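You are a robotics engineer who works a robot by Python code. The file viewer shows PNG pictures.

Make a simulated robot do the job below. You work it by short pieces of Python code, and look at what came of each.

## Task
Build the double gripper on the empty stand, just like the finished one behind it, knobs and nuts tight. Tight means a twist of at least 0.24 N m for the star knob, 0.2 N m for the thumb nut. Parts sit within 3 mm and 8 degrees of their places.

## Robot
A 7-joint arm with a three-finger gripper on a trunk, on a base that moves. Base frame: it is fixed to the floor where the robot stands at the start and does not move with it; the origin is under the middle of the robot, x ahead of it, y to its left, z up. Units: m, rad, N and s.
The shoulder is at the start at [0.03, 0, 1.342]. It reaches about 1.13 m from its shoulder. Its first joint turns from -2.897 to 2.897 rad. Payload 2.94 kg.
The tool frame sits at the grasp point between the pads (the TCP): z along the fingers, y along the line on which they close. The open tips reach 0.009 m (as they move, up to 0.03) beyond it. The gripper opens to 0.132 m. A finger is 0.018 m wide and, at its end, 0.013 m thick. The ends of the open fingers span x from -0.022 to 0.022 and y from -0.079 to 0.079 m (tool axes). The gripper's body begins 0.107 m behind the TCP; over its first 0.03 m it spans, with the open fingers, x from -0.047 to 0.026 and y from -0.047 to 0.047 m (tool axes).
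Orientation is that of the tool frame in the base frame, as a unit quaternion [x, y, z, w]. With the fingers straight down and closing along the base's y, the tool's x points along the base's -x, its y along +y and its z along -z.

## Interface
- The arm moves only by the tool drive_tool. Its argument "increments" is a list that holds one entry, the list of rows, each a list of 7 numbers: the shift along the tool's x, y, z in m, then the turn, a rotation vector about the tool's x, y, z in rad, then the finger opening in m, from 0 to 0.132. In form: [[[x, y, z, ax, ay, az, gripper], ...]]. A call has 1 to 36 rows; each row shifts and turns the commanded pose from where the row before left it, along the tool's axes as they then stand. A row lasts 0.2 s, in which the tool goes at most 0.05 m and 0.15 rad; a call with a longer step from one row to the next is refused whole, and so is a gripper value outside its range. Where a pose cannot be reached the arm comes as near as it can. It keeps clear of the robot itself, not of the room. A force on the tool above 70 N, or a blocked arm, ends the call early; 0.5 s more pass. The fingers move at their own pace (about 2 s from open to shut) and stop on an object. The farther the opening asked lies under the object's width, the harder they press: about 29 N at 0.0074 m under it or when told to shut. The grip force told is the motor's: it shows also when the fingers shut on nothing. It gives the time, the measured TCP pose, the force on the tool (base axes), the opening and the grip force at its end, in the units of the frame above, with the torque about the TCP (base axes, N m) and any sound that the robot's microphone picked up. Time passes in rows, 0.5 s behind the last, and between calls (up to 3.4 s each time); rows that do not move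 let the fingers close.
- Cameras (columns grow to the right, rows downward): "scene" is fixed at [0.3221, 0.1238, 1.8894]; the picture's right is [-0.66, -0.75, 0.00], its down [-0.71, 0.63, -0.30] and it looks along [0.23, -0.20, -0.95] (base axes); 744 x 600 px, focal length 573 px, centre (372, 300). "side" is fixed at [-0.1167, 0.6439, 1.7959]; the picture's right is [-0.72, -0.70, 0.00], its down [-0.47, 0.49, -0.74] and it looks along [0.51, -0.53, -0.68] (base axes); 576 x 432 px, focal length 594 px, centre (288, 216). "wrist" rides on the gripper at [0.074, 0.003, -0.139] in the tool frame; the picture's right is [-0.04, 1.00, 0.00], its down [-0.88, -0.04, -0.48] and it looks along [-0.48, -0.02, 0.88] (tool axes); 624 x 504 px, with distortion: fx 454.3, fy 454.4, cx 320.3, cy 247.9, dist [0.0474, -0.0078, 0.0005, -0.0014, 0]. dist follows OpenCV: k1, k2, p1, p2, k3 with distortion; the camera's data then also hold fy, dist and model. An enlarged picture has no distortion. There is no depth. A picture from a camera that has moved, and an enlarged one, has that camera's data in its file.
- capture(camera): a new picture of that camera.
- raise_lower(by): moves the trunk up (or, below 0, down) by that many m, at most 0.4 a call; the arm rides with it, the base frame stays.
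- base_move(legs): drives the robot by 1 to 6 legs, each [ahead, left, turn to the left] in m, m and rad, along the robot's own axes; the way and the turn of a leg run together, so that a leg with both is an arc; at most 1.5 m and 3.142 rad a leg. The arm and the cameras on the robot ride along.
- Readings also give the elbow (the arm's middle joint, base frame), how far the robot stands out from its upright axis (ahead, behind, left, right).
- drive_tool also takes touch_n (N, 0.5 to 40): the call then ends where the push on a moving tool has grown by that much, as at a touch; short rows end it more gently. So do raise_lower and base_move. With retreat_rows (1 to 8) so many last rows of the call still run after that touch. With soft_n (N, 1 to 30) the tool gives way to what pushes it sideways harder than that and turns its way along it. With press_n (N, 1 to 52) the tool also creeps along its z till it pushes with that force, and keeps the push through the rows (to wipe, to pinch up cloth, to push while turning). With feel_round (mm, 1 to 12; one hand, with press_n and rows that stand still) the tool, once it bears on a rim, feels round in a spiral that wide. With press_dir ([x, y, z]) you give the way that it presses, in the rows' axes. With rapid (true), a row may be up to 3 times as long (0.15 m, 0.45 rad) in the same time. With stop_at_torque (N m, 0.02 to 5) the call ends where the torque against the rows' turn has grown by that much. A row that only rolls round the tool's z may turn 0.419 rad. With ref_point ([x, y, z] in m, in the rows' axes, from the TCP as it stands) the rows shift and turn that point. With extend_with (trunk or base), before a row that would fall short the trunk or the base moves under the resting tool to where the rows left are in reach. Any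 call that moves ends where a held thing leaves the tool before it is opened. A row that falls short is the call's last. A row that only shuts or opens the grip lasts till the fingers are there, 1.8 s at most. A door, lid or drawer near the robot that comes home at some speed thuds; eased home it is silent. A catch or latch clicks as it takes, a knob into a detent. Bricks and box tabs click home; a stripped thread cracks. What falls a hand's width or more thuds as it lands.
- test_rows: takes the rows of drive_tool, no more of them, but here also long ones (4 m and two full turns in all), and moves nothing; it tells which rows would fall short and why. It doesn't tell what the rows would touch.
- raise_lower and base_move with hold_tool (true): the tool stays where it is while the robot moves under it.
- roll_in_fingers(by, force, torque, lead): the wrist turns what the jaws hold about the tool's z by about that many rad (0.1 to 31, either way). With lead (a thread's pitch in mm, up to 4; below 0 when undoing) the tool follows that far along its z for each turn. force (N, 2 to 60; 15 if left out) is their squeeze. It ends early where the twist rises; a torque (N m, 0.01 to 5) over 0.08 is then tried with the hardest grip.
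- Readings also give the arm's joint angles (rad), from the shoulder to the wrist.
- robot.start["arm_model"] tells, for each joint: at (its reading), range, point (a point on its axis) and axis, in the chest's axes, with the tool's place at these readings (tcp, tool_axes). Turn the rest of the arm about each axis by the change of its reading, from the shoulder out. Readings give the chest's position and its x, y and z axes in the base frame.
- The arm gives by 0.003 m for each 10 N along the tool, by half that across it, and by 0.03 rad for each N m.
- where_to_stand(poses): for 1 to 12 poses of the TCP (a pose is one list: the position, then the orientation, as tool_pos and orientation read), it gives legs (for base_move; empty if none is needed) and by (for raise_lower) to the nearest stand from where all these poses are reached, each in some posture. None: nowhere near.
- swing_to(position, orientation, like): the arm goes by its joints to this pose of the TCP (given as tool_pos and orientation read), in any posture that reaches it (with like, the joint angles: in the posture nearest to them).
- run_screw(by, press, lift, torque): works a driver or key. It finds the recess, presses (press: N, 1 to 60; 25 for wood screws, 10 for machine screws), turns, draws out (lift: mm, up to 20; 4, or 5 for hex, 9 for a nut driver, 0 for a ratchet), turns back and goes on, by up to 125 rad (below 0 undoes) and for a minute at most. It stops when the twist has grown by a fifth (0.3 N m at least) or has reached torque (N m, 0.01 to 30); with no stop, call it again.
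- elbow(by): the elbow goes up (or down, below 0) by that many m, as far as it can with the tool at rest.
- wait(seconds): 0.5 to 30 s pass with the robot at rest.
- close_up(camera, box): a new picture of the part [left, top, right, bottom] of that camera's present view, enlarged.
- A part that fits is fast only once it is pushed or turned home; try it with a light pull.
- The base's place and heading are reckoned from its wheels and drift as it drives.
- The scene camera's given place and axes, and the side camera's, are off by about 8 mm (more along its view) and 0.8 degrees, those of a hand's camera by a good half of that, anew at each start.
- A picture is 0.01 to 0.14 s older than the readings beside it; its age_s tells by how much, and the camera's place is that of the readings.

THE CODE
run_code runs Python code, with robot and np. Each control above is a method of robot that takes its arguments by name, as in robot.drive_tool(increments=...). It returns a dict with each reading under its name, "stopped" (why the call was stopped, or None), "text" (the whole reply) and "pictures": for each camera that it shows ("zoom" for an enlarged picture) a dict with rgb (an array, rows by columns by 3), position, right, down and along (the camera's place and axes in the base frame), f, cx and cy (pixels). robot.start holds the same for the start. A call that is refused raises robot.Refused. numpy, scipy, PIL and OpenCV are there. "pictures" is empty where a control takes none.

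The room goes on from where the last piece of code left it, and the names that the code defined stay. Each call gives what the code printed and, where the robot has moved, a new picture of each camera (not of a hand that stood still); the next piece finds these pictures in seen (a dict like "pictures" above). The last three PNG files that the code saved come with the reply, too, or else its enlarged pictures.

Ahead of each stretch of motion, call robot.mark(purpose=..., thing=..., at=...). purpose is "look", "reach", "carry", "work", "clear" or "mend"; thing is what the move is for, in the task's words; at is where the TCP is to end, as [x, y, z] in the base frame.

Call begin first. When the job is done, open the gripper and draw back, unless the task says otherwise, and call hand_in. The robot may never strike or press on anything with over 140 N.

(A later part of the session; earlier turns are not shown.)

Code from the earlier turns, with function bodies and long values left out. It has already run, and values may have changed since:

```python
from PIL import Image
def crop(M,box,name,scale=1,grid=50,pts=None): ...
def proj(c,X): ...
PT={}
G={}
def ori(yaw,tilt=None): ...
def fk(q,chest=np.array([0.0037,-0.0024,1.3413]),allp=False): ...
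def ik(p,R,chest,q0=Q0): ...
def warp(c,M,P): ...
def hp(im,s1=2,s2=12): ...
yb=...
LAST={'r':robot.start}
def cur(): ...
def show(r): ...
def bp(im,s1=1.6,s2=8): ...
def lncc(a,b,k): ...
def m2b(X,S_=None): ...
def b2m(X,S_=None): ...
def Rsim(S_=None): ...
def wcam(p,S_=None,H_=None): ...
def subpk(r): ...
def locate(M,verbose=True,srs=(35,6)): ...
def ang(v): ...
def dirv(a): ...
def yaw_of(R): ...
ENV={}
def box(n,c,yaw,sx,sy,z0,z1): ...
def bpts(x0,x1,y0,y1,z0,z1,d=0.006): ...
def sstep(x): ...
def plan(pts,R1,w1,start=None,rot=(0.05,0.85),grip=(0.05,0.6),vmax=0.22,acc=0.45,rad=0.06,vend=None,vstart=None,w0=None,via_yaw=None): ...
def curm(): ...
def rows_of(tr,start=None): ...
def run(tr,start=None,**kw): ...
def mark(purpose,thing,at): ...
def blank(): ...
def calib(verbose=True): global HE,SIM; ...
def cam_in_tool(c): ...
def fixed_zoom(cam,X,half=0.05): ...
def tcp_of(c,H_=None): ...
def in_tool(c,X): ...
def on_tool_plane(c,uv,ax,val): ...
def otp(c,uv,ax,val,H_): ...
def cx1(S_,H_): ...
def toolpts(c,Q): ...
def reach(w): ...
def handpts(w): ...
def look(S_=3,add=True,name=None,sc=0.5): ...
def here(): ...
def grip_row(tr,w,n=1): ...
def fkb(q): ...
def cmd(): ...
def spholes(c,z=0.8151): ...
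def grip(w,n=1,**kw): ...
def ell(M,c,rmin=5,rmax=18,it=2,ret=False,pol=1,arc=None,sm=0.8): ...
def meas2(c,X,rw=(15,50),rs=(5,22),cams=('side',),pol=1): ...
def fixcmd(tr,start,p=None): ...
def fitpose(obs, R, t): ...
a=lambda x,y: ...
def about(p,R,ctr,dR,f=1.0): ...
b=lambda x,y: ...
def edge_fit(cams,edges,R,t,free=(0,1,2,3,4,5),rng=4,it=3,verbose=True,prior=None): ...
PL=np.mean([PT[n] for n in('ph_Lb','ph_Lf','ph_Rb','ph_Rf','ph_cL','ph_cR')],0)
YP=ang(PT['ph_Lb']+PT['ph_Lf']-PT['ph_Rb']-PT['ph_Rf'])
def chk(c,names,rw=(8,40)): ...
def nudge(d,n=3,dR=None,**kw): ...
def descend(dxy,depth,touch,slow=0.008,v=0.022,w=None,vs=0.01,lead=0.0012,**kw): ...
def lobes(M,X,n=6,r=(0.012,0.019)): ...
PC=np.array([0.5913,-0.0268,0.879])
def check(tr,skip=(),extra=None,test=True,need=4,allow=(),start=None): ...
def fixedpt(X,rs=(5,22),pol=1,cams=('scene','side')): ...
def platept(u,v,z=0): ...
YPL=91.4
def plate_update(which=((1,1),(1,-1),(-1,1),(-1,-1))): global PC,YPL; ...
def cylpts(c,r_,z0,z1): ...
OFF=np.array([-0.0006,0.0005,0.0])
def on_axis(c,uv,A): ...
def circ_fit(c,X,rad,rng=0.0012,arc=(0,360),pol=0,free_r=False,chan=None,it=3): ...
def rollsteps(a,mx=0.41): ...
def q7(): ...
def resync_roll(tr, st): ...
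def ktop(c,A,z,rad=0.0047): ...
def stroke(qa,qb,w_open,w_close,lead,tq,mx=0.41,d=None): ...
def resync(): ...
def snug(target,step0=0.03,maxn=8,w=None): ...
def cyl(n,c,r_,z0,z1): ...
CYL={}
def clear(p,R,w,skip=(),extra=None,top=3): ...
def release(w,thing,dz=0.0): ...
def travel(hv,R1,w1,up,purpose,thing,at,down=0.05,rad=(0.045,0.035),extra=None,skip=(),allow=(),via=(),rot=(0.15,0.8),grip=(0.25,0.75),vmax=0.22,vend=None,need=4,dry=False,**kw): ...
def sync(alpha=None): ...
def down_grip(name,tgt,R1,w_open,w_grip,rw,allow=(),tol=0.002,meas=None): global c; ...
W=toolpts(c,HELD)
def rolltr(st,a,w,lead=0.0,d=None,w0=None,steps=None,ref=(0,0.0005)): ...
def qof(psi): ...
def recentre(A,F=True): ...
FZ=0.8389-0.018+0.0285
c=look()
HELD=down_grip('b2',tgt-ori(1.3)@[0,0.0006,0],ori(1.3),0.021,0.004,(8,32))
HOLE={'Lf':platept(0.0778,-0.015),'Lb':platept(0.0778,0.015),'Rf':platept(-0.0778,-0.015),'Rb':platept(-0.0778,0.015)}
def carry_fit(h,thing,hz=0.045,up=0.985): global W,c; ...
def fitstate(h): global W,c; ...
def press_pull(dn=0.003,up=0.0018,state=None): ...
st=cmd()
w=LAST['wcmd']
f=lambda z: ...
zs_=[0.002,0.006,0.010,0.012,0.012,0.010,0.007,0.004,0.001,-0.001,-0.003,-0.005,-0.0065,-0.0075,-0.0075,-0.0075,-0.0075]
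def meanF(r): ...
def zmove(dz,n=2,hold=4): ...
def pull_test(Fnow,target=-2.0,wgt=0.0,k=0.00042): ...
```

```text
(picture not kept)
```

```python
def seat(dxy,gap,over=0.0052,touch=17,v=0.018):
    st=cmd(); w=LAST['wcmd']; d=np.array([dxy[0],dxy[1],0.0]); depth=gap+over; tr=[(st[0]+d*0.6-[0,0,0.0008],st[1],w),(st[0]+d-[0,0,0.002],st[1],w)]; z=0.002
    while z<depth-1e-9:
        z=min(depth,z+0.2*(0.011 if (gap-z<0.003 or z<0.005) else v)); tr.append((st[0]+d-[0,0,z],st[1],w))
    tr+=[tr[-1]]*3
    r=run(tr,start=st,touch_n=touch); LAST['tr']=(tr,st); return r
def pull_test(Fnow,wgt=0.0,k=0.00044):
    r=zmove((Fnow+wgt+1.2)*k,n=3,hold=5); F=meanF(r)[2]+wgt; print('   pull -> %.2f N'%F)
    for i in range(3):
        if 'pop' in r['text']: return False
        if F<-1.3: return True
        r=zmove(0.0003+max(0,F+0.5)*k*0.7,n=1,hold=4); F=meanF(r)[2]+wgt; print('   pull -> %.2f N'%F)
    return False if 'pop' in r['text'] else F<-1.3
def quiet(fn,*a,**k):
    import io,contextlib
    b=io.StringIO()
    try:
        with contextlib.redirect_stdout(b): out=fn(*a,**k)
    finally:
        LAST['out']=b.getvalue()
        for l in b.getvalue().split('\n'):
            if l.startswith('t '): print(l.split(' p ')[0],'F'+l.split(' F')[1][:110])
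            elif any(s in l for s in('heard','rows','pull','above seat','seen',' tool [','vs ','too few')): print(l.replace('"joints allow a turn about the tool\'s z of','')[:170])
    return out
def do_fitting(n,h,thing,prev):
    global c,HELD
    release(0.021,prev)
    tgt=np.array([*PT[n][:2],FZ])-ori(1.3)@[0,0.0006,0]; hv=tgt+[0,0,0.028]-OFF
    travel(hv,ori(1.3),0.021,0.985,'reach',thing,tgt,down=0.10,rad=(0.04,0.07),allow=tuple(k for k in CYL if k.startswith('fit')))
    c=look(); X=chk(c,[n],(8,30))[0]; assert np.linalg.norm(X-PT[n])<0.001
    HELD=down_grip(n,tgt,ori(1.3),0.021,0.004,(8,32))
    CYL.pop(n); X=carry_fit(h,thing,hz=0.043); sync()
    e=(X+W)/2-HOLE[h]; assert np.hypot(*e[:2])<0.002
    mark('work',thing,cmd()[0]-[0,0,e[2]-0.0258])
    r=seat(-e[:2]*0.7,e[2]-0.0258); a,b=fitstate(h)
    assert not r['stopped'] and b<0.0013 and 'snap' in r['text']
    ok=pull_test(meanF(r)[2]); a,b=fitstate(h); CYL['fit'+h]=(HOLE[h],0.0068,0.879,0.905); print('holds',ok); return ok
CYL['fitLf']=(HOLE['Lf'],0.0068,0.879,0.905)
print(quiet(do_fitting,'b1','Rb','blue fitting','blue fitting'))
```

```text
t 202.7 F [-0.1, -1.2, -0.5] T [-0.02, 0.02, 0.01] w 0.021 gf 0.0 stop None
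rows 17 clear [(2.8, 'fitLf', 1), (8.9, 'knobL', 0), (9.7, 'b1', 16), (12.6, 'y2', 16), (16.3, 'plate', 0)]
t 207.2 F [0.4, 0.2, 0.2] T [-0.03, 0.02, -0.01] w 0.021 gf 0.1 stop None
   b1 [-0.05  0.16] tool [-0.0016  0.0005  0.0405] ok 0.85 a 22.7
rows 5 clear [(2.8, 'y2', 4), (3.9, 'b1', 1), (6.2, 'rack', 4)]
t 208.4 F [-0.8, 0.2, 0.7] T [-0.03, 0.02, -0.04] w 0.021 gf 0.1 stop None
   b1 [-0.08 -0.02] tool [0.0008 0.0006 0.0111] ok 0.71 a 26.4
t 209.4 F [0.5, -0.6, 0.8] T [-0.01, -0.03, 0.01] w 0.0116 gf 20.5 stop None
   b1 [0.02 0.47] tool [0.0002 0.0007 0.0108] ok 0.65 a 26.0
rows 16 clear [(-6.4, 'rack', 0), (4.0, 'plate', 15), (6.4, 'table', 0), (13.4, 'plate_sR', 10), (13.8, 'y2', 0)]
t 213.8 F [-0.1, 0.4, 0.4] T [-0.01, 0.0, 0.0] w 0.0116 gf 19.6 stop None
   top vs hole [ 0.03 -1.44 42.93] act-cmd [-0.6 -0.9 -0.1]
   seen [ 0.11 -1.32 42.93] 0.0029750190214894263 0.8777777777777778
t 216.6 F [-4.6, -4.2, 15.5] T [-0.05, 0.09, -0.02] w 0.0116 gf 19.9 stop None
    ['mean force: [-4.07, -3.37, 15.12]', : [3.142, -2.793]", 'heard: snap']
   rigid: xy [-0.03  0.02] above seat 1.13 | on axis: above seat 1.17 miss [0.   0.05] ok 0.90
t 218.3 F [0.0, -3.5, 0.1] T [-0.1, 0.02, 0.01] w 0.0116 gf 19.6 stop None
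    ['mean force: [-0.29, -2.26, -0.49]', : [3.142, -2.793]", 'heard: pop']
   pull -> -0.49 N
   rigid: xy [0.25 0.49] above seat 2.64 | on axis: above seat 3.11 miss [0.05 0.56] ok 0.88
False
at 218 s; pictures: scene, wrist, side, none.png
```

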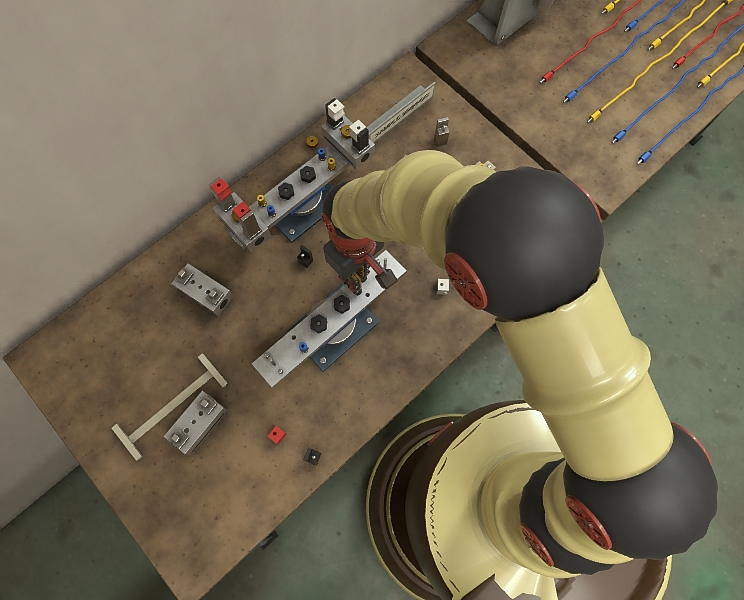

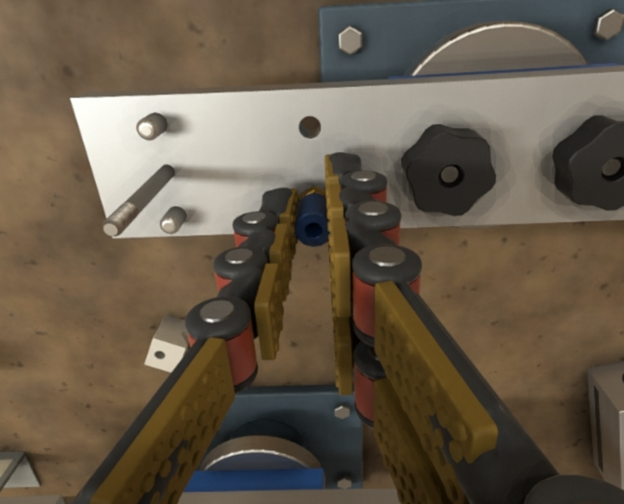

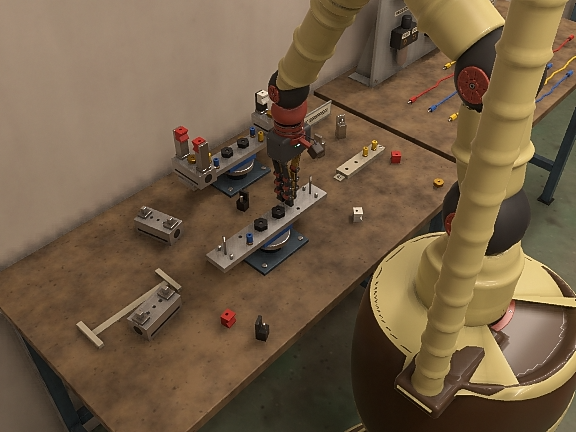

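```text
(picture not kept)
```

```python
def pull_test(Fnow,wgt=0.0,k=0.00035):
    r=zmove((Fnow+wgt)*k,n=3,hold=4); F=meanF(r)[2]+wgt; print('   pull -> %.2f N'%F)
    for i in range(4):
        if 'pop' in r['text']: return False
        if F<-1.2: return True
        r=zmove(max(0.00025,(F+1.6)*0.00022),n=1,hold=4); F=meanF(r)[2]+wgt; print('   pull -> %.2f N'%F)
    return False if 'pop' in r['text'] else F<-1.2
def repress(gap,dxy=(0,0),lift=0.012,over=0.0045):
    st=cmd(); w=LAST['wcmd']; zs_=list(np.array([0.17,0.5,0.83,1,1,0.83])*lift); z=zs_[-1]
    while z>-gap-over+1e-9:
        z=max(-gap-over,z-(0.003 if z>-gap+0.004 else 0.002)); zs_.append(z)
    zs_+=[z]*3
    return run([(st[0]+np.array([dxy[0],dxy[1],0])*min(1,(i+1)/4)+[0,0,z],st[1],w) for i,z in enumerate(zs_)],start=st)
mark('mend','blue fitting',cmd()[0]-[0,0,0.002])
def f():
    r=repress(0.0016,(-0.0003,-0.0006)); a,b=fitstate('Rb'); assert 'snap' in r['text']
    ok=pull_test(meanF(r)[2]); fitstate('Rb'); return ok
print(quiet(f))
```

```text
t 221.6 F [-2.4, -1.4, 12.0] T [0.0, 0.04, -0.01] w 0.0116 gf 19.7 stop None
    ['mean force: [-1.59, 0.01, 11.32]', : [3.142, -2.793]", 'heard: snap']
   rigid: xy [-0.06 -0.05] above seat 1.07 | on axis: above seat 1.02 miss [-0.   -0.02] ok 0.94
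t 223.1 F [-1.7, 1.0, 1.5] T [0.05, 0.06, 0.0] w 0.0116 gf 19.5 stop None
   pull -> 1.87 N
t 224.2 F [0.8, -0.8, 1.2] T [-0.02, -0.01, 0.0] w 0.0116 gf 19.9 stop None
   pull -> 1.33 N
t 225.3 F [2.4, -0.3, -2.4] T [-0.06, 0.0, 0.01] w 0.0116 gf 19.9 stop None
   pull -> -1.74 N
   rigid: xy [-0.   -0.04] above seat 1.11 | on axis: above seat 1.11 miss [0.   0.02] ok 0.92
True
at 225 s; pictures: scene, wrist, side, none.png
```

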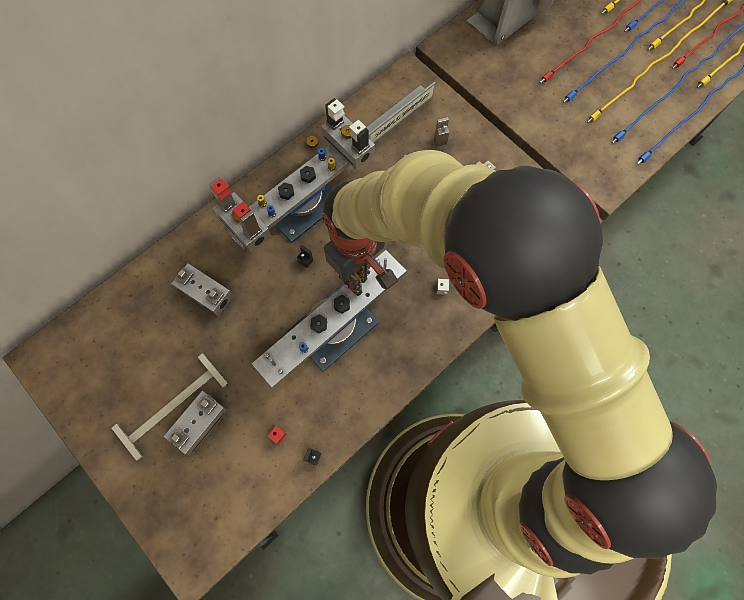

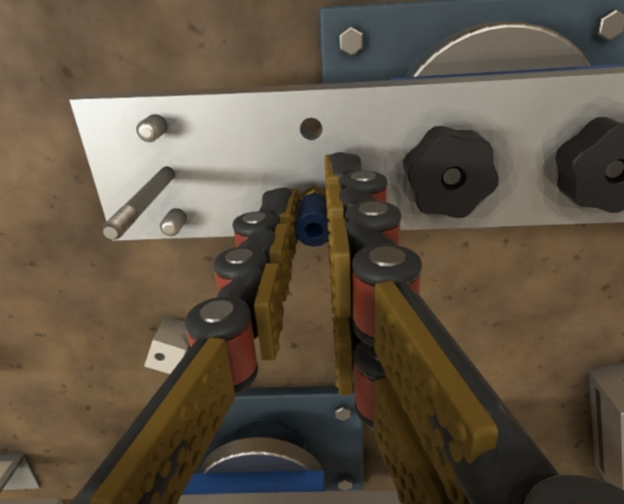

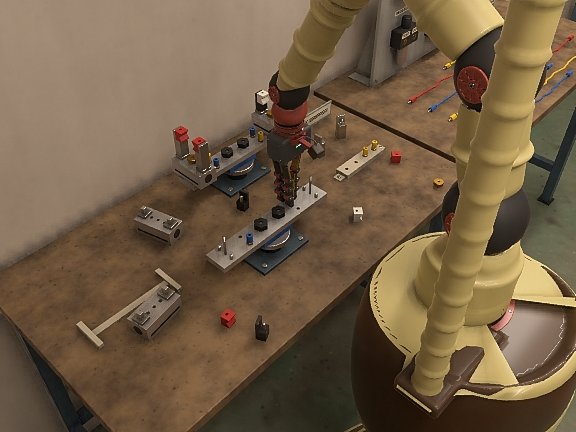

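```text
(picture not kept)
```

```python
def do_fitting(n,h,thing,prev):
    global c,HELD
    release(0.021,prev)
    tgt=np.array([*PT[n][:2],FZ])-ori(1.3)@[0,0.0006,0]; hv=tgt+[0,0,0.028]-OFF
    travel(hv,ori(1.3),0.021,0.985,'reach',thing,tgt,down=0.10,rad=(0.04,0.07),allow=tuple(k for k in CYL if k.startswith('fit')))
    c=look(); X=chk(c,[n],(8,30))[0]; assert np.linalg.norm(X-PT[n])<0.001
    HELD=down_grip(n,tgt,ori(1.3),0.021,0.004,(8,32))
    CYL.pop(n); X=carry_fit(h,thing,hz=0.0436); sync()
    e=(X+W)/2-HOLE[h]; assert np.hypot(*e[:2])<0.002
    mark('work',thing,cmd()[0]-[0,0,e[2]-0.026])
    r=seat(-e[:2]*0.6,e[2]-0.026,over=0.004); a,b=fitstate(h)
    assert not r['stopped'] and b<0.0015 and 'snap' in r['text']
    ok=pull_test(meanF(r)[2]); a,b=fitstate(h); CYL['fit'+h]=(HOLE[h],0.0068,0.879,0.905); print('holds',ok); return ok
print(quiet(do_fitting,'y2','Lb','yellow fitting','blue fitting'))
```

```text
t 226.3 F [-0.5, 0.1, -0.8] T [-0.01, 0.01, 0.02] w 0.0208 gf 0.1 stop None
rows 14 clear [(2.7, 'fitRb', 1), (9.7, 'y2', 13), (12.1, 'knobR', 0), (12.5, 'y1', 13), (17.1, 'plate', 0)]
t 230.3 F [0.7, -1.0, 0.1] T [-0.02, 0.01, 0.01] w 0.0208 gf 0.0 stop None
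   y2 [-0.07  0.14] tool [ 0.0009 -0.0005  0.0381] ok 0.83 a 23.5
rows 5 clear [(2.8, 'y1', 4), (3.9, 'y2', 1), (6.2, 'rack', 4)]
t 231.7 F [-0.2, 0.3, -0.5] T [0.02, -0.04, 0.01] w 0.0208 gf 0.2 stop None
   y2 [-0.05  0.11] tool [-0.0005  0.0003  0.0113] ok 0.78 a 26.8
t 232.6 F [1.1, 0.8, 0.4] T [-0.03, 0.0, -0.02] w 0.0132 gf 23.8 stop None
   y2 [0.   0.54] tool [-0.0011  0.0002  0.0109] ok 0.72 a 25.6
rows 21 clear [(-6.0, 'rack', 0), (1.6, 'fitLf', 20), (4.6, 'plate', 20), (6.0, 'table', 0), (13.7, 'y1', 0)]
Traceback (most recent call last):
  File "code79", line 9, in do_fitting
    CYL.pop(n); X=carry_fit(h,thing,hz=0.0436); sync()
                  ~~~~~~~~~^^^^^^^^^^^^^^^^^^^
  File "code72", line 8, in carry_fit
    r=travel(hv,R1,LAST['wcmd'],up,'carry',thing,hv-[0,0,0.02],down=0.05,rad=(0.075,0.03),extra=extra,allow=('rack','table','b1','y1','y2'),vend=(0.012,0.035),vstart=(0.016,0.04))
  File "code64", line 24, in travel
    check(tr,extra=extra,skip=skip,allow=allow,need=need)
    ~~~~~^^^^^^^^^^^^^^^^^^^^^^^^^^^^^^^^^^^^^^^^^^^^^^^^
  File "code55", line 10, in check
    assert all(d>=need or n in allow for d,n,i in L_),'too close'
           ~~~^^^^^^^^^^^^^^^^^^^^^^^^^^^^^^^^^^^^^^^
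AssertionError: too close
at 233 s; pictures: scene, wrist, side, none.png
```

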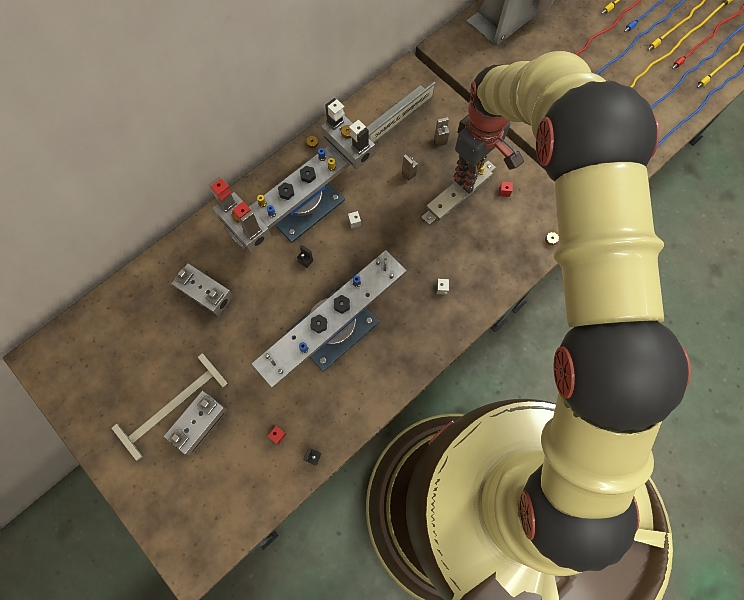

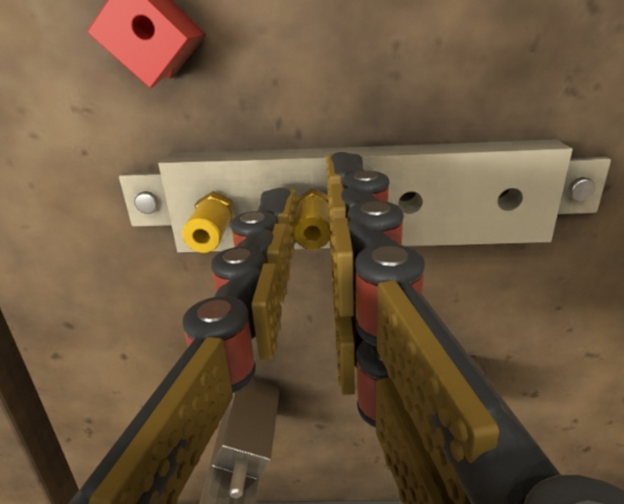

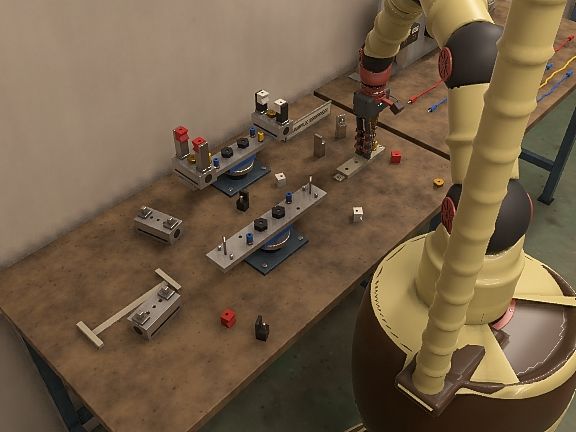

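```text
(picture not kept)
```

```python
def carry_fit(h,thing,hz=0.0436,up=0.985,psi=1.3):
    global c,W
    extra=np.vstack([cylpts(HELD,0.0077,HELD[2],HELD[2]+0.025),cylpts(HELD,0.004,HELD[2],HELD[2]+0.039)])
    R1=ori(psi); hv=HOLE[h]+[0,0,hz]-R1@HELD-OFF
    print('at seat',clear(hv+OFF-[0,0,hz-0.026],R1,0.02))
    r=travel(hv,R1,LAST['wcmd'],up,'carry',thing,hv-[0,0,0.018],down=0.05,rad=(0.075,0.03),rot=(0.25,0.8),extra=extra,allow=('rack','table','b1','y1','y2'),vend=(0.012,0.035),vstart=(0.016,0.04))
    c=look(); W=toolpts(c,HELD); print('   top vs hole',((W-HOLE[h])*1000).round(2),'act-cmd',((here()[0]-cmd()[0])*1000).round(1))
    X,rd,ok=circ_fit(c,W,0.003,rng=0.0012,free_r=True); print('   seen',((X-HOLE[h])*1000).round(2),rd,ok); return X
c_pick=c
X=quiet(carry_fit,'Lb','yellow fitting',psi=-12)
Image.fromarray(np.hstack([crop(c_pick,[830,520,1050,780],None,2,50),crop(c,[830,520,1050,780],None,2,50)])).save('s1.png')
```

```text
rows 21 clear [(-6.0, 'rack', 0), (4.2, 'fitLf', 20), (4.6, 'plate', 20), (6.0, 'table', 0), (13.7, 'y1', 0)]
t 238.0 F [0.1, -0.4, -0.1] T [0.0, -0.04, -0.01] w 0.0128 gf 22.0 stop None
   top vs hole [-1.2  -0.18 43.06] act-cmd [-1.8  0.3 -0.6]
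   seen [-1.36  0.01 43.06] 0.0029945374991105253 0.7888888888888889
at 238 s; pictures: scene, wrist, side, none.png, s1.png
```

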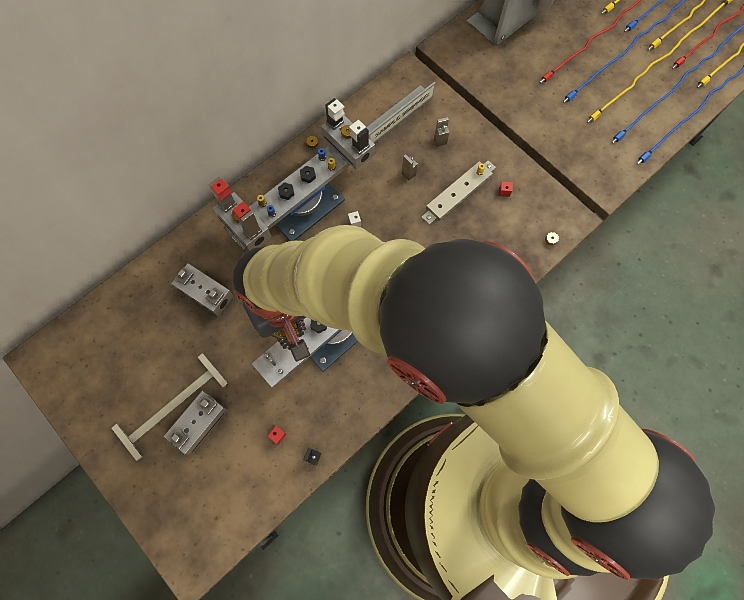

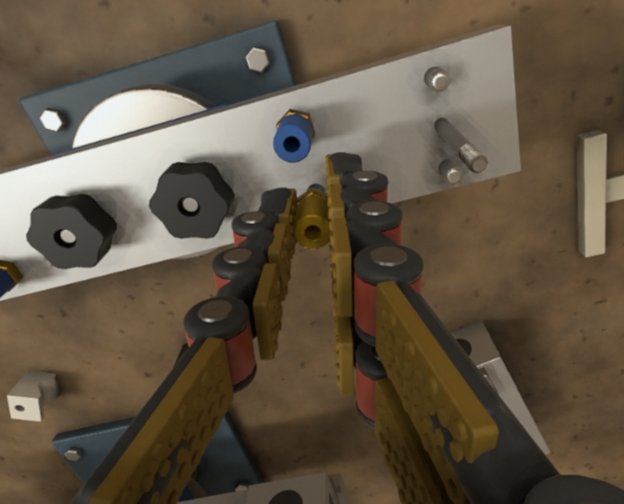

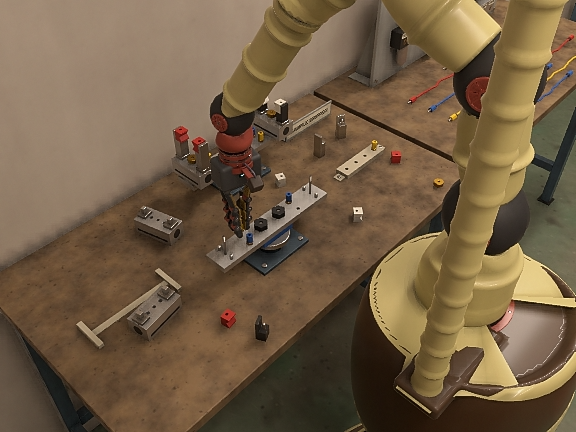

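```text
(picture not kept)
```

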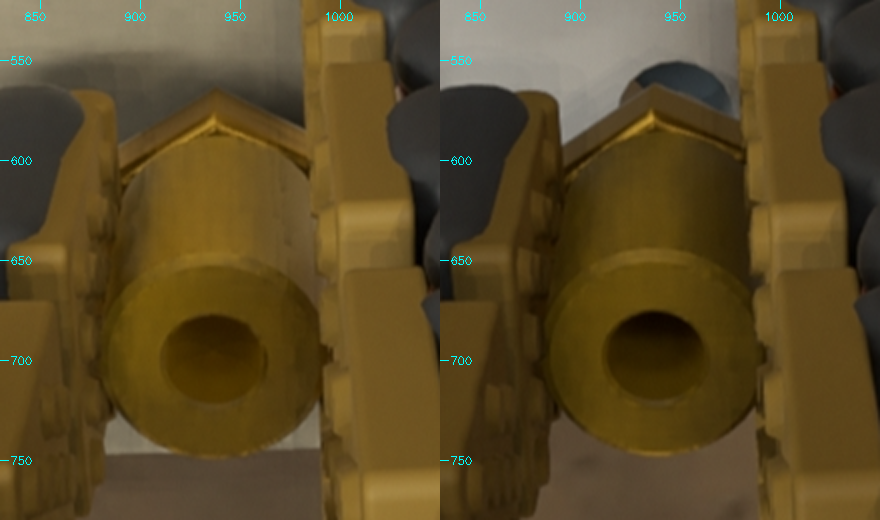

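```python
def finish_fit(h,thing,X):
    sync(); e=X-HOLE[h]; assert np.hypot(*e[:2])<0.002
    mark('work',thing,cmd()[0]-[0,0,e[2]-0.026])
    r=seat(-e[:2]*0.75,e[2]-0.026,over=0.004); a,b=fitstate(h)
    assert not r['stopped'] and b<0.0015 and 'snap' in r['text']
    ok=pull_test(meanF(r)[2]); a,b=fitstate(h); CYL['fit'+h]=(HOLE[h],0.0068,0.879,0.905); return ok
print(quiet(finish_fit,'Lb','yellow fitting',X))
```

```text
t 240.5 F [-3.2, 2.2, 12.1] T [0.01, 0.09, -0.02] w 0.0124 gf 21.7 stop None
    ['mean force: [-1.89, 1.64, 10.89]', : [2.618, -3.316]", 'heard: snap']
   rigid: xy [ 0.17 -0.3 ] above seat 0.79 | on axis: above seat 0.78 miss [-0.01 -0.04] ok 0.77
t 242.0 F [3.2, -0.5, -1.9] T [-0.01, -0.04, 0.0] w 0.0124 gf 22.1 stop None
   pull -> -0.97 N
t 243.1 F [5.3, -0.7, -4.6] T [-0.04, -0.01, 0.0] w 0.0124 gf 22.0 stop None
   pull -> -4.35 N
   rigid: xy [ 0.18 -0.36] above seat 0.89 | on axis: above seat 0.86 miss [-0.03 -0.08] ok 0.84
True
at 243 s; pictures: scene, wrist, side, none.png
```

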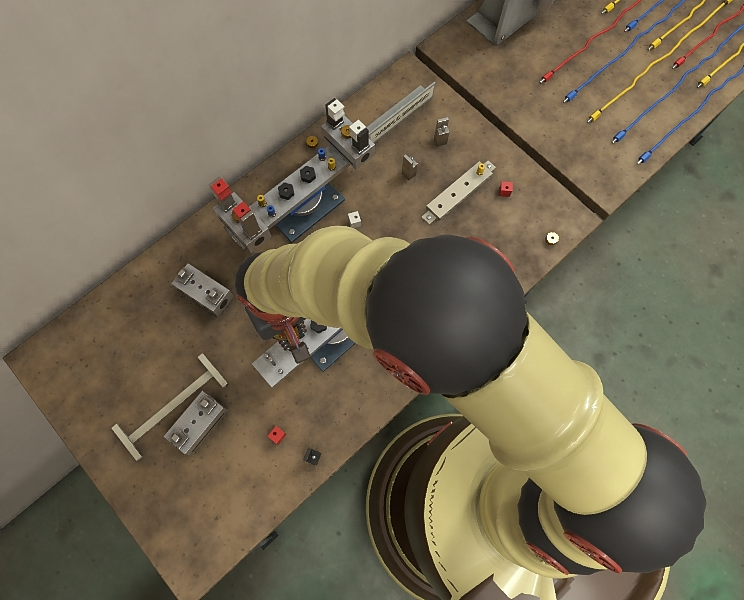

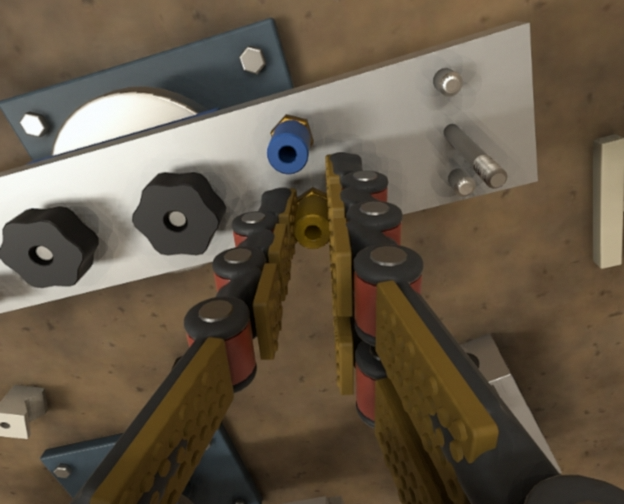

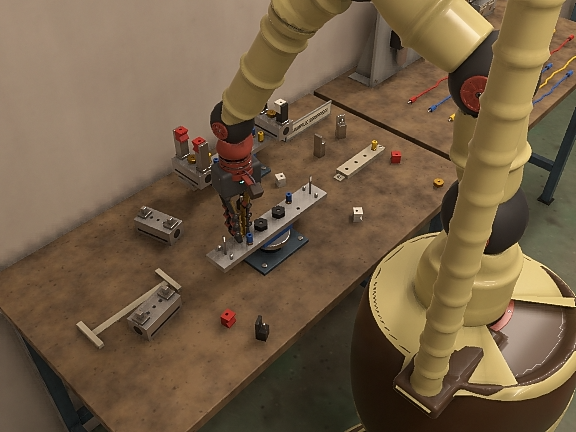

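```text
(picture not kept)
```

```python
def pull_test(Fnow,wgt=0.0,k=0.00035):
    r=zmove((Fnow+wgt)*k,n=3,hold=4); F=meanF(r)[2]+wgt; print('   pull -> %.2f N'%F)
    for i in range(4):
        if 'pop' in r['text']: return False
        if F<-0.85: return True
        r=zmove(max(0.0002,(F+1.3)*0.00022),n=1,hold=4); F=meanF(r)[2]+wgt; print('   pull -> %.2f N'%F)
    return False if 'pop' in r['text'] else F<-0.85
def do_fitting(n,h,thing,prev,psi):
    global c,HELD
    release(0.021,prev)
    tgt=np.array([*PT[n][:2],FZ])-ori(psi)@[0,0.0006,0]; hv=tgt+[0,0,0.028]-OFF
    travel(hv,ori(psi),0.021,0.985,'reach',thing,tgt,down=0.10,rad=(0.04,0.07),rot=(0.25,0.8),allow=tuple(k for k in CYL if k.startswith('fit')))
    c=look(); X=chk(c,[n],(8,30))[0]; assert np.linalg.norm(X-PT[n])<0.001
    HELD=down_grip(n,tgt,ori(psi),0.021,0.004,(8,32))
    CYL.pop(n); X=carry_fit(h,thing,psi=psi)
    return finish_fit(h,thing,X)
print(quiet(do_fitting,'y1','Rf','yellow fitting','yellow fitting',16))
```

```text
t 244.8 F [0.0, -0.2, 0.2] T [-0.02, 0.0, 0.03] w 0.021 gf 0.1 stop None
rows 19 clear [(3.9, 'fitLb', 0), (9.7, 'y1', 18), (11.2, 'knobL', 0), (11.5, 'fitLf', 0), (18.8, 'plate_sR', 8)]
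t 249.6 F [-0.3, 1.0, -0.9] T [-0.01, -0.03, 0.03] w 0.021 gf 0.1 stop None
   y1 [0.14 0.13] tool [-0.0013  0.0012  0.0392] ok 0.89 a 23.6
rows 5 clear [(3.9, 'y1', 1), (6.2, 'rack', 4), (20.9, 'table', 4), (32.9, 'rp1', 1)]
t 250.8 F [-0.4, -0.2, -0.2] T [-0.03, -0.05, -0.03] w 0.021 gf 0.0 stop None
   y1 [ 0.   -0.07] tool [0.0009 0.0003 0.0117] ok 0.72 a 26.5
t 251.7 F [0.1, 0.3, -0.7] T [-0.01, 0.04, -0.01] w 0.0123 gf 23.4 stop None
   y1 [-0.39  1.06] tool [0.0008 0.001  0.0111] ok 0.74 a 27.6
rows 18 clear [(-6.0, 'rack', 0), (-0.2, 'plate_sR', 12), (3.4, 'fitRb', 17), (4.6, 'plate', 17), (6.0, 'table', 0)]
Traceback (most recent call last):
  File "code82", line 16, in do_fitting
    CYL.pop(n); X=carry_fit(h,thing,psi=psi)
                  ~~~~~~~~~^^^^^^^^^^^^^^^^^
  File "code80", line 7, in carry_fit
    r=travel(hv,R1,LAST['wcmd'],up,'carry',thing,hv-[0,0,0.018],down=0.05,rad=(0.075,0.03),rot=(0.25,0.8),extra=extra,allow=('rack','table','b1','y1','y2'),vend=(0.012,0.035),vstart=(0.016,0.04))
  File "code64", line 24, in travel
    check(tr,extra=extra,skip=skip,allow=allow,need=need)
    ~~~~~^^^^^^^^^^^^^^^^^^^^^^^^^^^^^^^^^^^^^^^^^^^^^^^^
  File "code55", line 10, in check
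    assert all(d>=need or n in allow for d,n,i in L_),'too close'
           ~~~^^^^^^^^^^^^^^^^^^^^^^^^^^^^^^^^^^^^^^^
AssertionError: too close
at 252 s; pictures: scene, wrist, side, none.png
```

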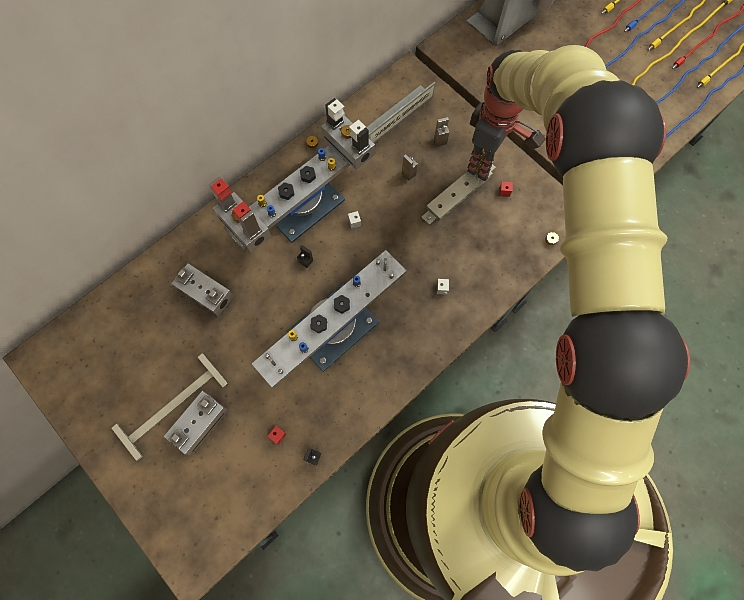

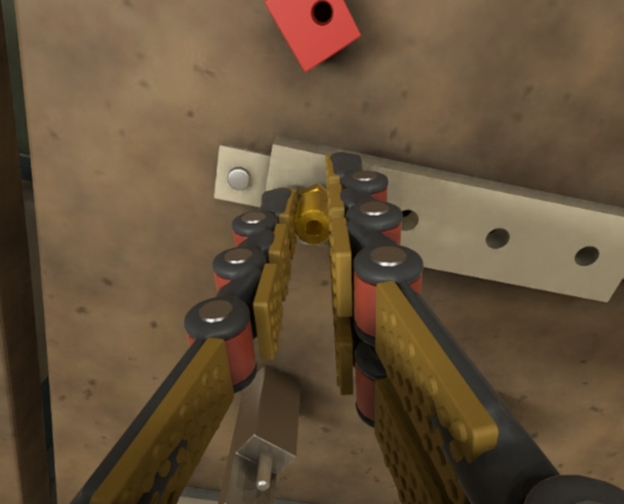

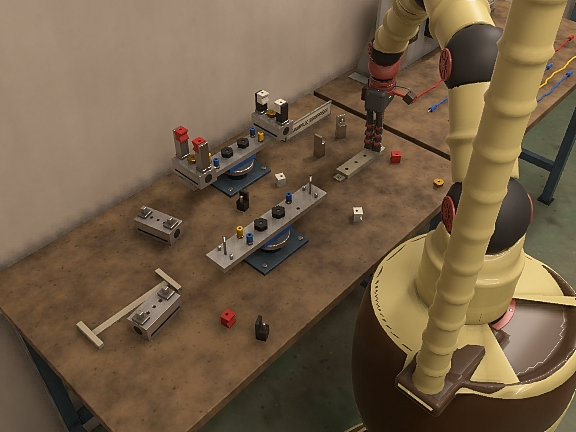

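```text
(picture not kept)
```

```python
_check=check
def check(tr,**k):
    r=LAST['r']; wm=r['gripper_width'] if r['gripper_force']>4 else 0
    return _check([(p,R,max(w,wm)) for p,R,w in tr],**k)
def carry_fit(h,thing,hz=0.0436,up=1.01,psi=1.3):
    global c,W
    extra=np.vstack([cylpts(HELD,0.0077,HELD[2],HELD[2]+0.025),cylpts(HELD,0.004,HELD[2],HELD[2]+0.039)])
    R1=ori(psi); hv=HOLE[h]+[0,0,hz]-R1@HELD-OFF
    r=travel(hv,R1,LAST['wcmd'],up,'carry',thing,hv-[0,0,0.018],down=0.07,rad=(0.09,0.035),rot=(0.25,0.8),extra=extra,allow=('rack','table'),vend=(0.012,0.035),vstart=(0.016,0.04))
    c=look(); W=toolpts(c,HELD); print('   top vs hole',((W-HOLE[h])*1000).round(2),'act-cmd',((here()[0]-cmd()[0])*1000).round(1))
    X,rd,ok=circ_fit(c,W,0.003,rng=0.0012,free_r=True); print('   seen',((X-HOLE[h])*1000).round(2),rd,ok); return X
X=quiet(carry_fit,'Rf','yellow fitting',psi=16)
assert np.linalg.norm(X-W)<0.0007
print(quiet(finish_fit,'Rf','yellow fitting',X))
```

```text
rows 19 clear [(-5.9, 'rack', 0), (4.6, 'plate', 18), (5.9, 'table', 0), (6.7, 'fitRb', 18), (13.4, 'knobR', 18)]
t 256.5 F [-0.1, -0.5, -0.3] T [0.02, 0.01, 0.02] w 0.0123 gf 22.6 stop None
   top vs hole [ 0.76  0.51 43.74] act-cmd [0.2 1.  0.1]
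   seen [ 0.67  0.46 43.74] 0.002988441531799944 0.7666666666666667
t 259.3 F [0.3, 1.5, 8.4] T [0.09, 0.01, -0.01] w 0.0123 gf 22.8 stop None
    ['mean force: [0.7, 0.43, 9.24]', : [3.316, -2.443]", 'heard: snap']
   rigid: xy [0.12 0.05] above seat 0.96 | on axis: above seat 1.13 miss [ 0.01 -0.07] ok 0.83
t 260.8 F [1.8, -1.2, 0.2] T [0.03, 0.0, -0.06] w 0.0123 gf 22.6 stop None
   pull -> 1.50 N
t 261.9 F [2.4, -0.8, 1.0] T [0.01, -0.01, -0.13] w 0.0123 gf 22.8 stop None
   pull -> 1.38 N
t 263.0 F [2.2, -1.7, -1.0] T [0.05, -0.07, -0.04] w 0.0123 gf 22.7 stop None
   pull -> -1.51 N
   rigid: xy [0.09 0.06] above seat 0.95 | on axis: above seat 1.15 miss [ 0.01 -0.06] ok 0.82
True
at 263 s; pictures: scene, wrist, side, none.png
```

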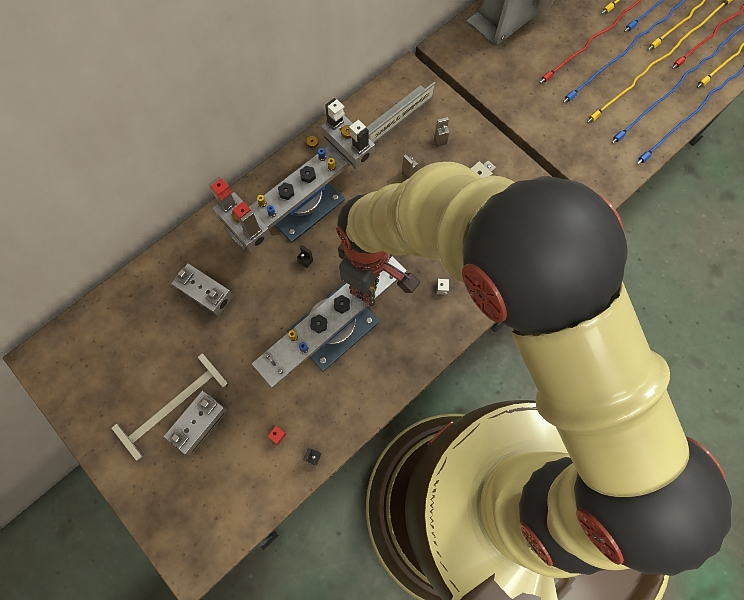

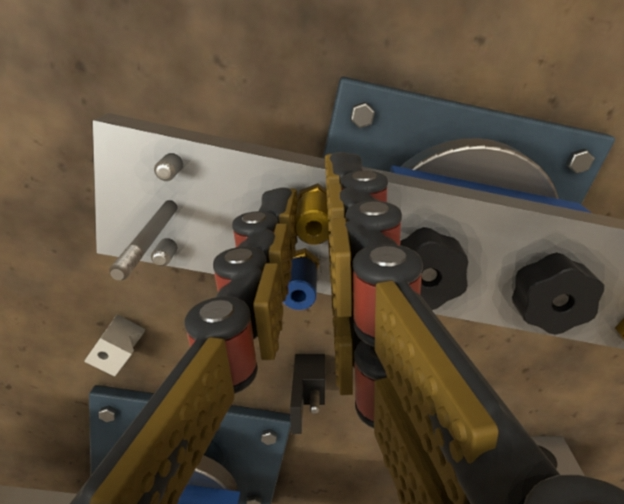

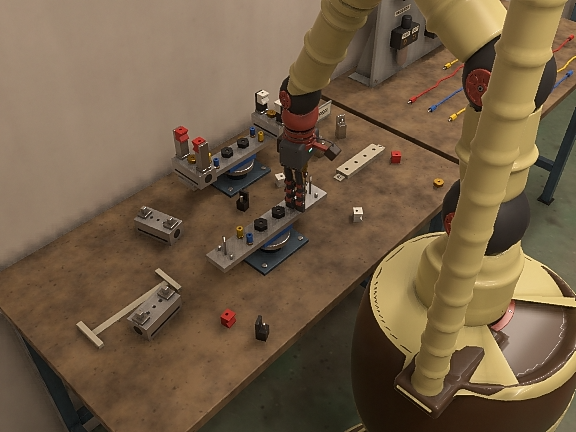

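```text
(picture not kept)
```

```python
def f():
    global c,HELD,STUD,yb
    release(0.021,'yellow fitting')
    yb=15.9; tgt=np.array([*PT['B1c'][:2],0.851]); hv=tgt+[0,0,0.05]-OFF
    travel(hv,ori(yb),0.064,0.99,'reach','gripper body',tgt,down=0.08,rad=(0.04,0.06),rot=(0.25,0.8),grip=(0.2,0.7),allow=('fitRf',),via=[(0.70,0.06,1.0)])
    c=look(); X=chk(c,['B1c'],(12,40))[0]; assert np.linalg.norm(X-PT['B1c'])<0.001
    STUD={}
    for n,sg in(('L',1),('R',-1)):
        try: STUD[n]=fixedpt(platept(sg*0.1358,0,0.0543),(3,9),pol=-1)
        except Exception as e: print(e)
    HELD=down_grip('B1c',tgt,ori(yb),0.062,0.042,(12,45),allow=('B1','B1p'))
quiet(f); print(STUD,platept(0.1358,0),platept(-0.1358,0),HELD)
for n in('pl_studL','pl_studR','pl_dLb','pl_dLf','pl_dRb','pl_dRf'): d=G[n]-PL; print(n,(d@dirv(YP)).round(4),(d@dirv(YP-90)).round(4),d[2].round(4))
print([l for l in LAST['out'].split('\n') if 'fixed' in l])
```

```text
t 263.9 F [-0.2, 1.0, -0.2] T [0.01, -0.02, -0.03] w 0.0212 gf 0.1 stop None
    ['mean force: [1.09, -0.57, -0.85]', : [3.316, -2.443]", 'heard: pop']
rows 14 clear [(2.5, 'fitRf', 0), (7.0, 'knobR', 0), (10.7, 'fitRb', 0), (20.9, 'B1p', 13), (31.6, 'plate_sR', 2)]
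t 267.2 F [0.8, 0.3, 0.1] T [0.0, 0.01, 0.0] w 0.0633 gf 0.1 stop None
   B1c [-0.01 -0.13] tool [ 0.0006 -0.0009  0.0632] ok 0.97 a 25.8
rows 7 clear [(4.9, 'B1', 4), (18.9, 'B1p', 2), (22.7, 'table', 6), (54.9, 's_plate', 1)]
t 269.0 F [-0.4, -0.4, -0.5] T [-0.03, 0.02, -0.02] w 0.0622 gf 0.1 stop None
   B1c [0.01 0.07] tool [-0.0005 -0.0009  0.0118] ok 0.89 a 32.6
t 269.9 F [1.7, -0.1, -0.2] T [0.02, 0.08, 0.01] w 0.0516 gf 29.2 stop None
   B1c [-0.18  0.8 ] tool [-0.0005 -0.      0.0118] ok 0.93 a 32.7
{'L': array([0.5881, 0.1091, 0.933 ]), 'R': array([ 0.5943, -0.1622,  0.933 ])} [0.588  0.1092 0.879 ] [ 0.5943 -0.1623  0.879 ] [-0.0005 -0.      0.0118]
pl_studL 0.1358 0.0 0.0539
pl_studR -0.1357 -0.0001 0.0537
pl_dLb 0.1355 0.0192 0.0116
pl_dLf 0.1356 -0.0189 0.012
pl_dRb -0.1359 0.0191 0.0114
pl_dRf -0.1356 -0.0191 0.012
['   fixed [0.5881 0.1091 0.933 ] ok [1.   0.96] res 0.0', '   fixed [ 0.5943 -0.1622  0.933 ] ok [1.   0.96] res 0.12']
at 270 s; pictures: scene, wrist, side, none.png
```

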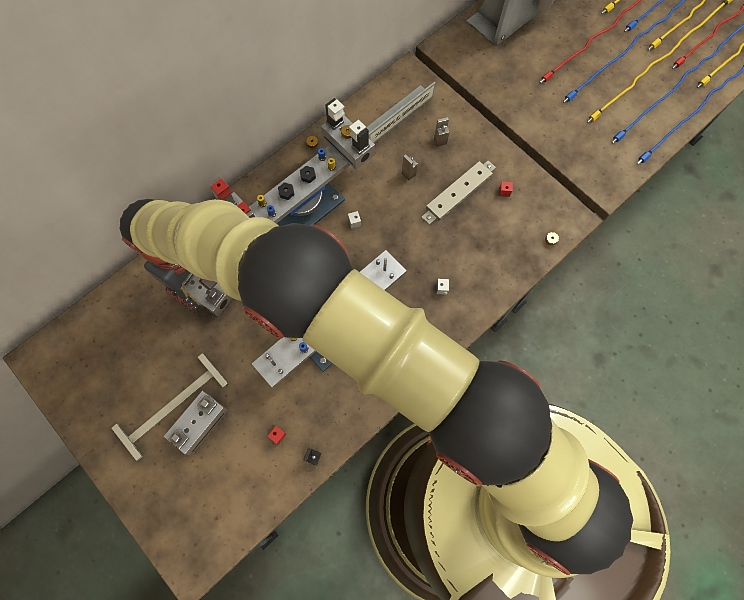

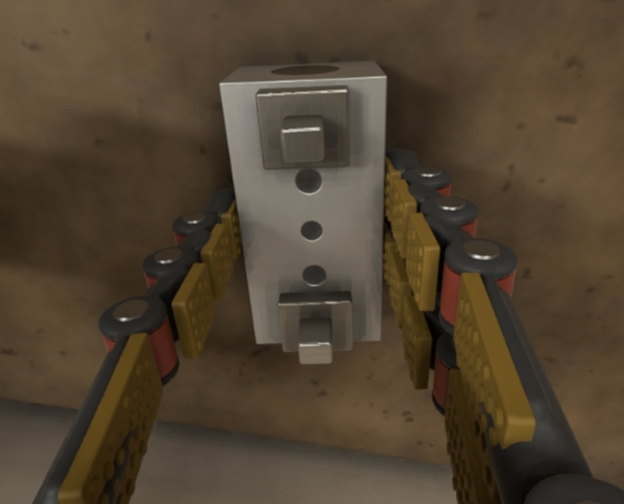

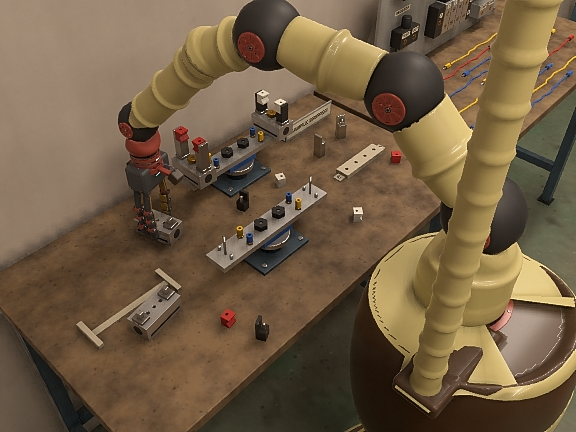

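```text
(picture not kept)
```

```python
zs=fixed_zoom('side',PC+[0,0,0.01]); 
def fit_heights():
    for h in HOLE:
        z_=fixed_zoom('side',HOLE[h]+[0,0,0.02]); X,rd,ok=circ_fit(z_,HOLE[h]+[0,0,0.0262],0.003,rng=0.0015,pol=1); Y=on_axis(z_,proj(z_,X),HOLE[h]); print(h,'top above plate %.2f'%((Y[2]-0.879)*1000),'miss',((Y-HOLE[h])[:2]*1000).round(2),'ok %.2f'%ok)
fit_heights()
z_=fixed_zoom('side',HOLE['Rf']+[0,0,0.015]); crop(z_,[188,136,388,296],'s1',3,0)
HB=[in_tool(c,circ_fit(c,toolpts(c,HELD+[dx,0,0]),rd)[0]) for dx,rd in((0.019,0.0047),(0,0.0041),(-0.019,0.0047))]; print(np.array(HB))
```

```text
Lf top above plate 26.15 miss [-0.01 -0.01] ok 0.72
Lb top above plate 26.11 miss [-0.03 -0.04] ok 0.72
Rf top above plate 25.55 miss [-0.06 -0.05] ok 0.77
Rb top above plate 26.09 miss [-0.06 -0.06] ok 0.62
[[ 0.0186 -0.      0.0118]
 [-0.0004 -0.      0.0118]
 [-0.0197 -0.      0.0118]]
at 270 s; pictures: s1.png
```

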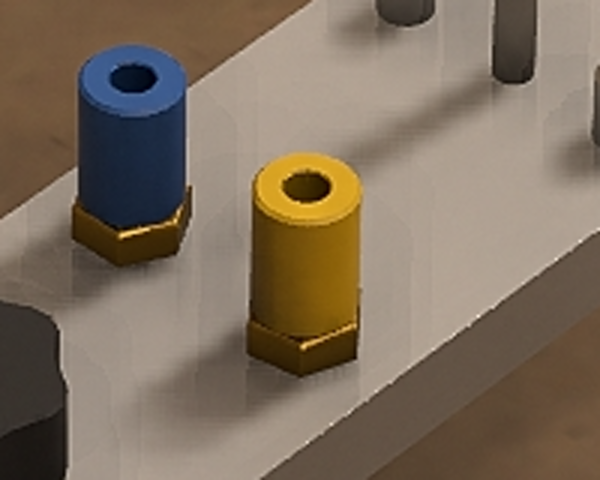

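```python
BH=0.0397
def body_extra(H): return np.vstack([bpts(H[0]-.0515,H[0]+.0515,-.0257,.0257,H[2],H[2]+BH,0.008)])
def body_state(side):
    global c
    c=look(add=False); P=[circ_fit(c,toolpts(c,q),rd,rng=0.001) for q,rd in zip(HB,(0.0047,0.0041,0.0047))]
    W=toolpts(c,HB[1]); bot=toolpts(c,HB[1]+[0,0,BH]); X=P[1][0]; yw=ang(P[2][0]-P[0][0])
    e=bot+(X-W)-STUD[side]; print('   seen bottom vs stud',(e[:2]*1000).round(2),'slip',((X-W)*1000).round(2)[:2],'bottom above plate %.2f'%((bot[2]-0.879)*1000),'yaw err %.2f'%(yw-(YPL-90)),'ok',[round(p[2],2) for p in P])
    return e,bot[2]-0.879,yw-(YPL-90)
def carry_body(side,up=1.02,via=()):
    R1=ori(YPL-90); hv=STUD[side]+[0,0,0.005+BH]-R1@HB[1]-OFF
    travel(hv,R1,LAST['wcmd'],up,'carry','gripper body',hv-[0,0,0.059],down=0.035,rad=(0.09,0.02),rot=(0.25,0.8),extra=body_extra(HB[1]),allow=('table',),vend=(0.012,0.035),vmax=0.18,via=via)
    return body_state(side)
ENV.pop('B1');ENV.pop('B1p')
e,hgt,ye=quiet(carry_body,'L'); print((here()[0]-cmd()[0])*1000, LAST['r']['wrist_force'])
```

```text
rows 15 clear [(4.0, 'plate_sL', 14), (8.5, 'table', 0), (41.3, 'fitLf', 14), (41.4, 'fitLb', 14), (59.5, 's_plate', 0)]
t 273.4 F [0.0, 0.0, -5.7] T [-0.01, 0.0, 0.01] w 0.0516 gf 29.0 stop None
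   seen bottom vs stud [-0.8  -0.36] slip [-0.02 -0.05] bottom above plate 57.18 yaw err -0.14 ok [np.float64(0.73), np.float64(0.49), np.float64(0.58)]
[-1.4667  0.2797 -1.8316] [0.0, 0.0, -5.7]
at 273 s; pictures: scene, wrist, side, none.png
```

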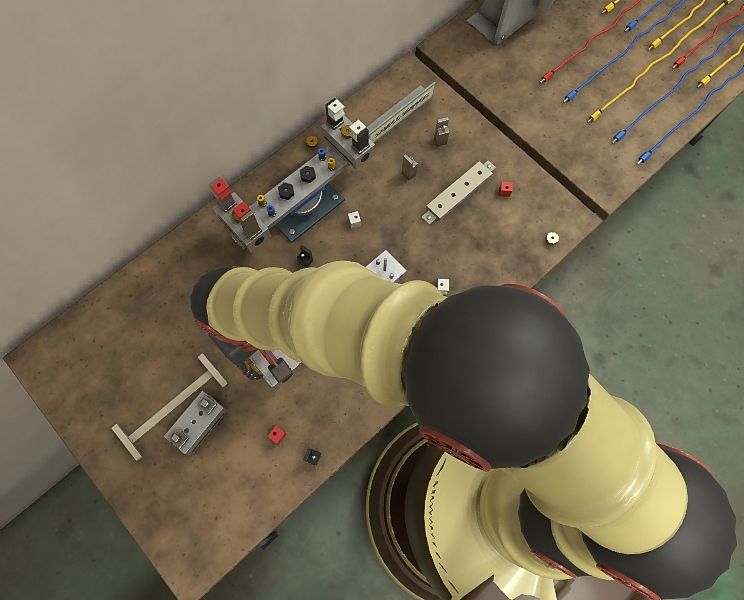

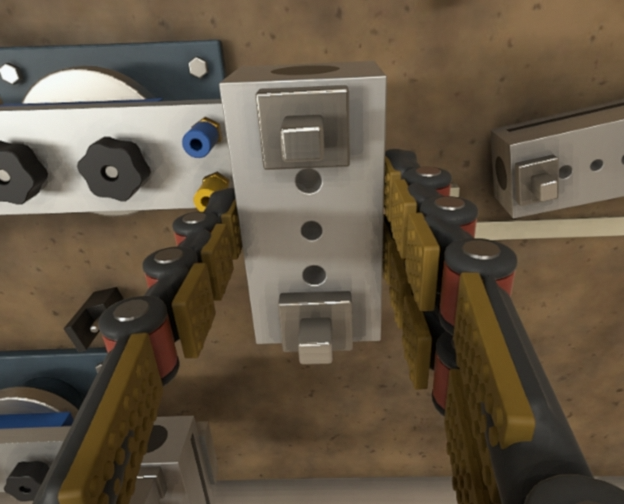

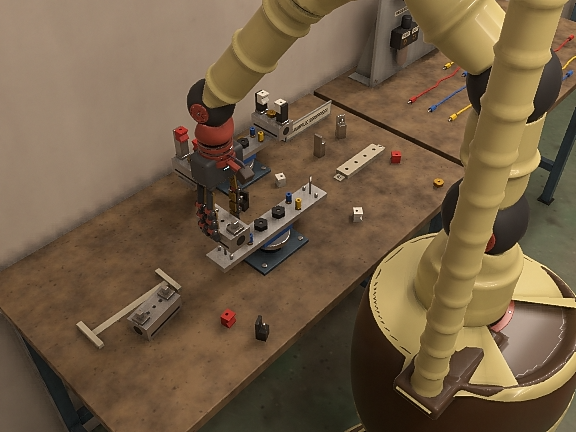

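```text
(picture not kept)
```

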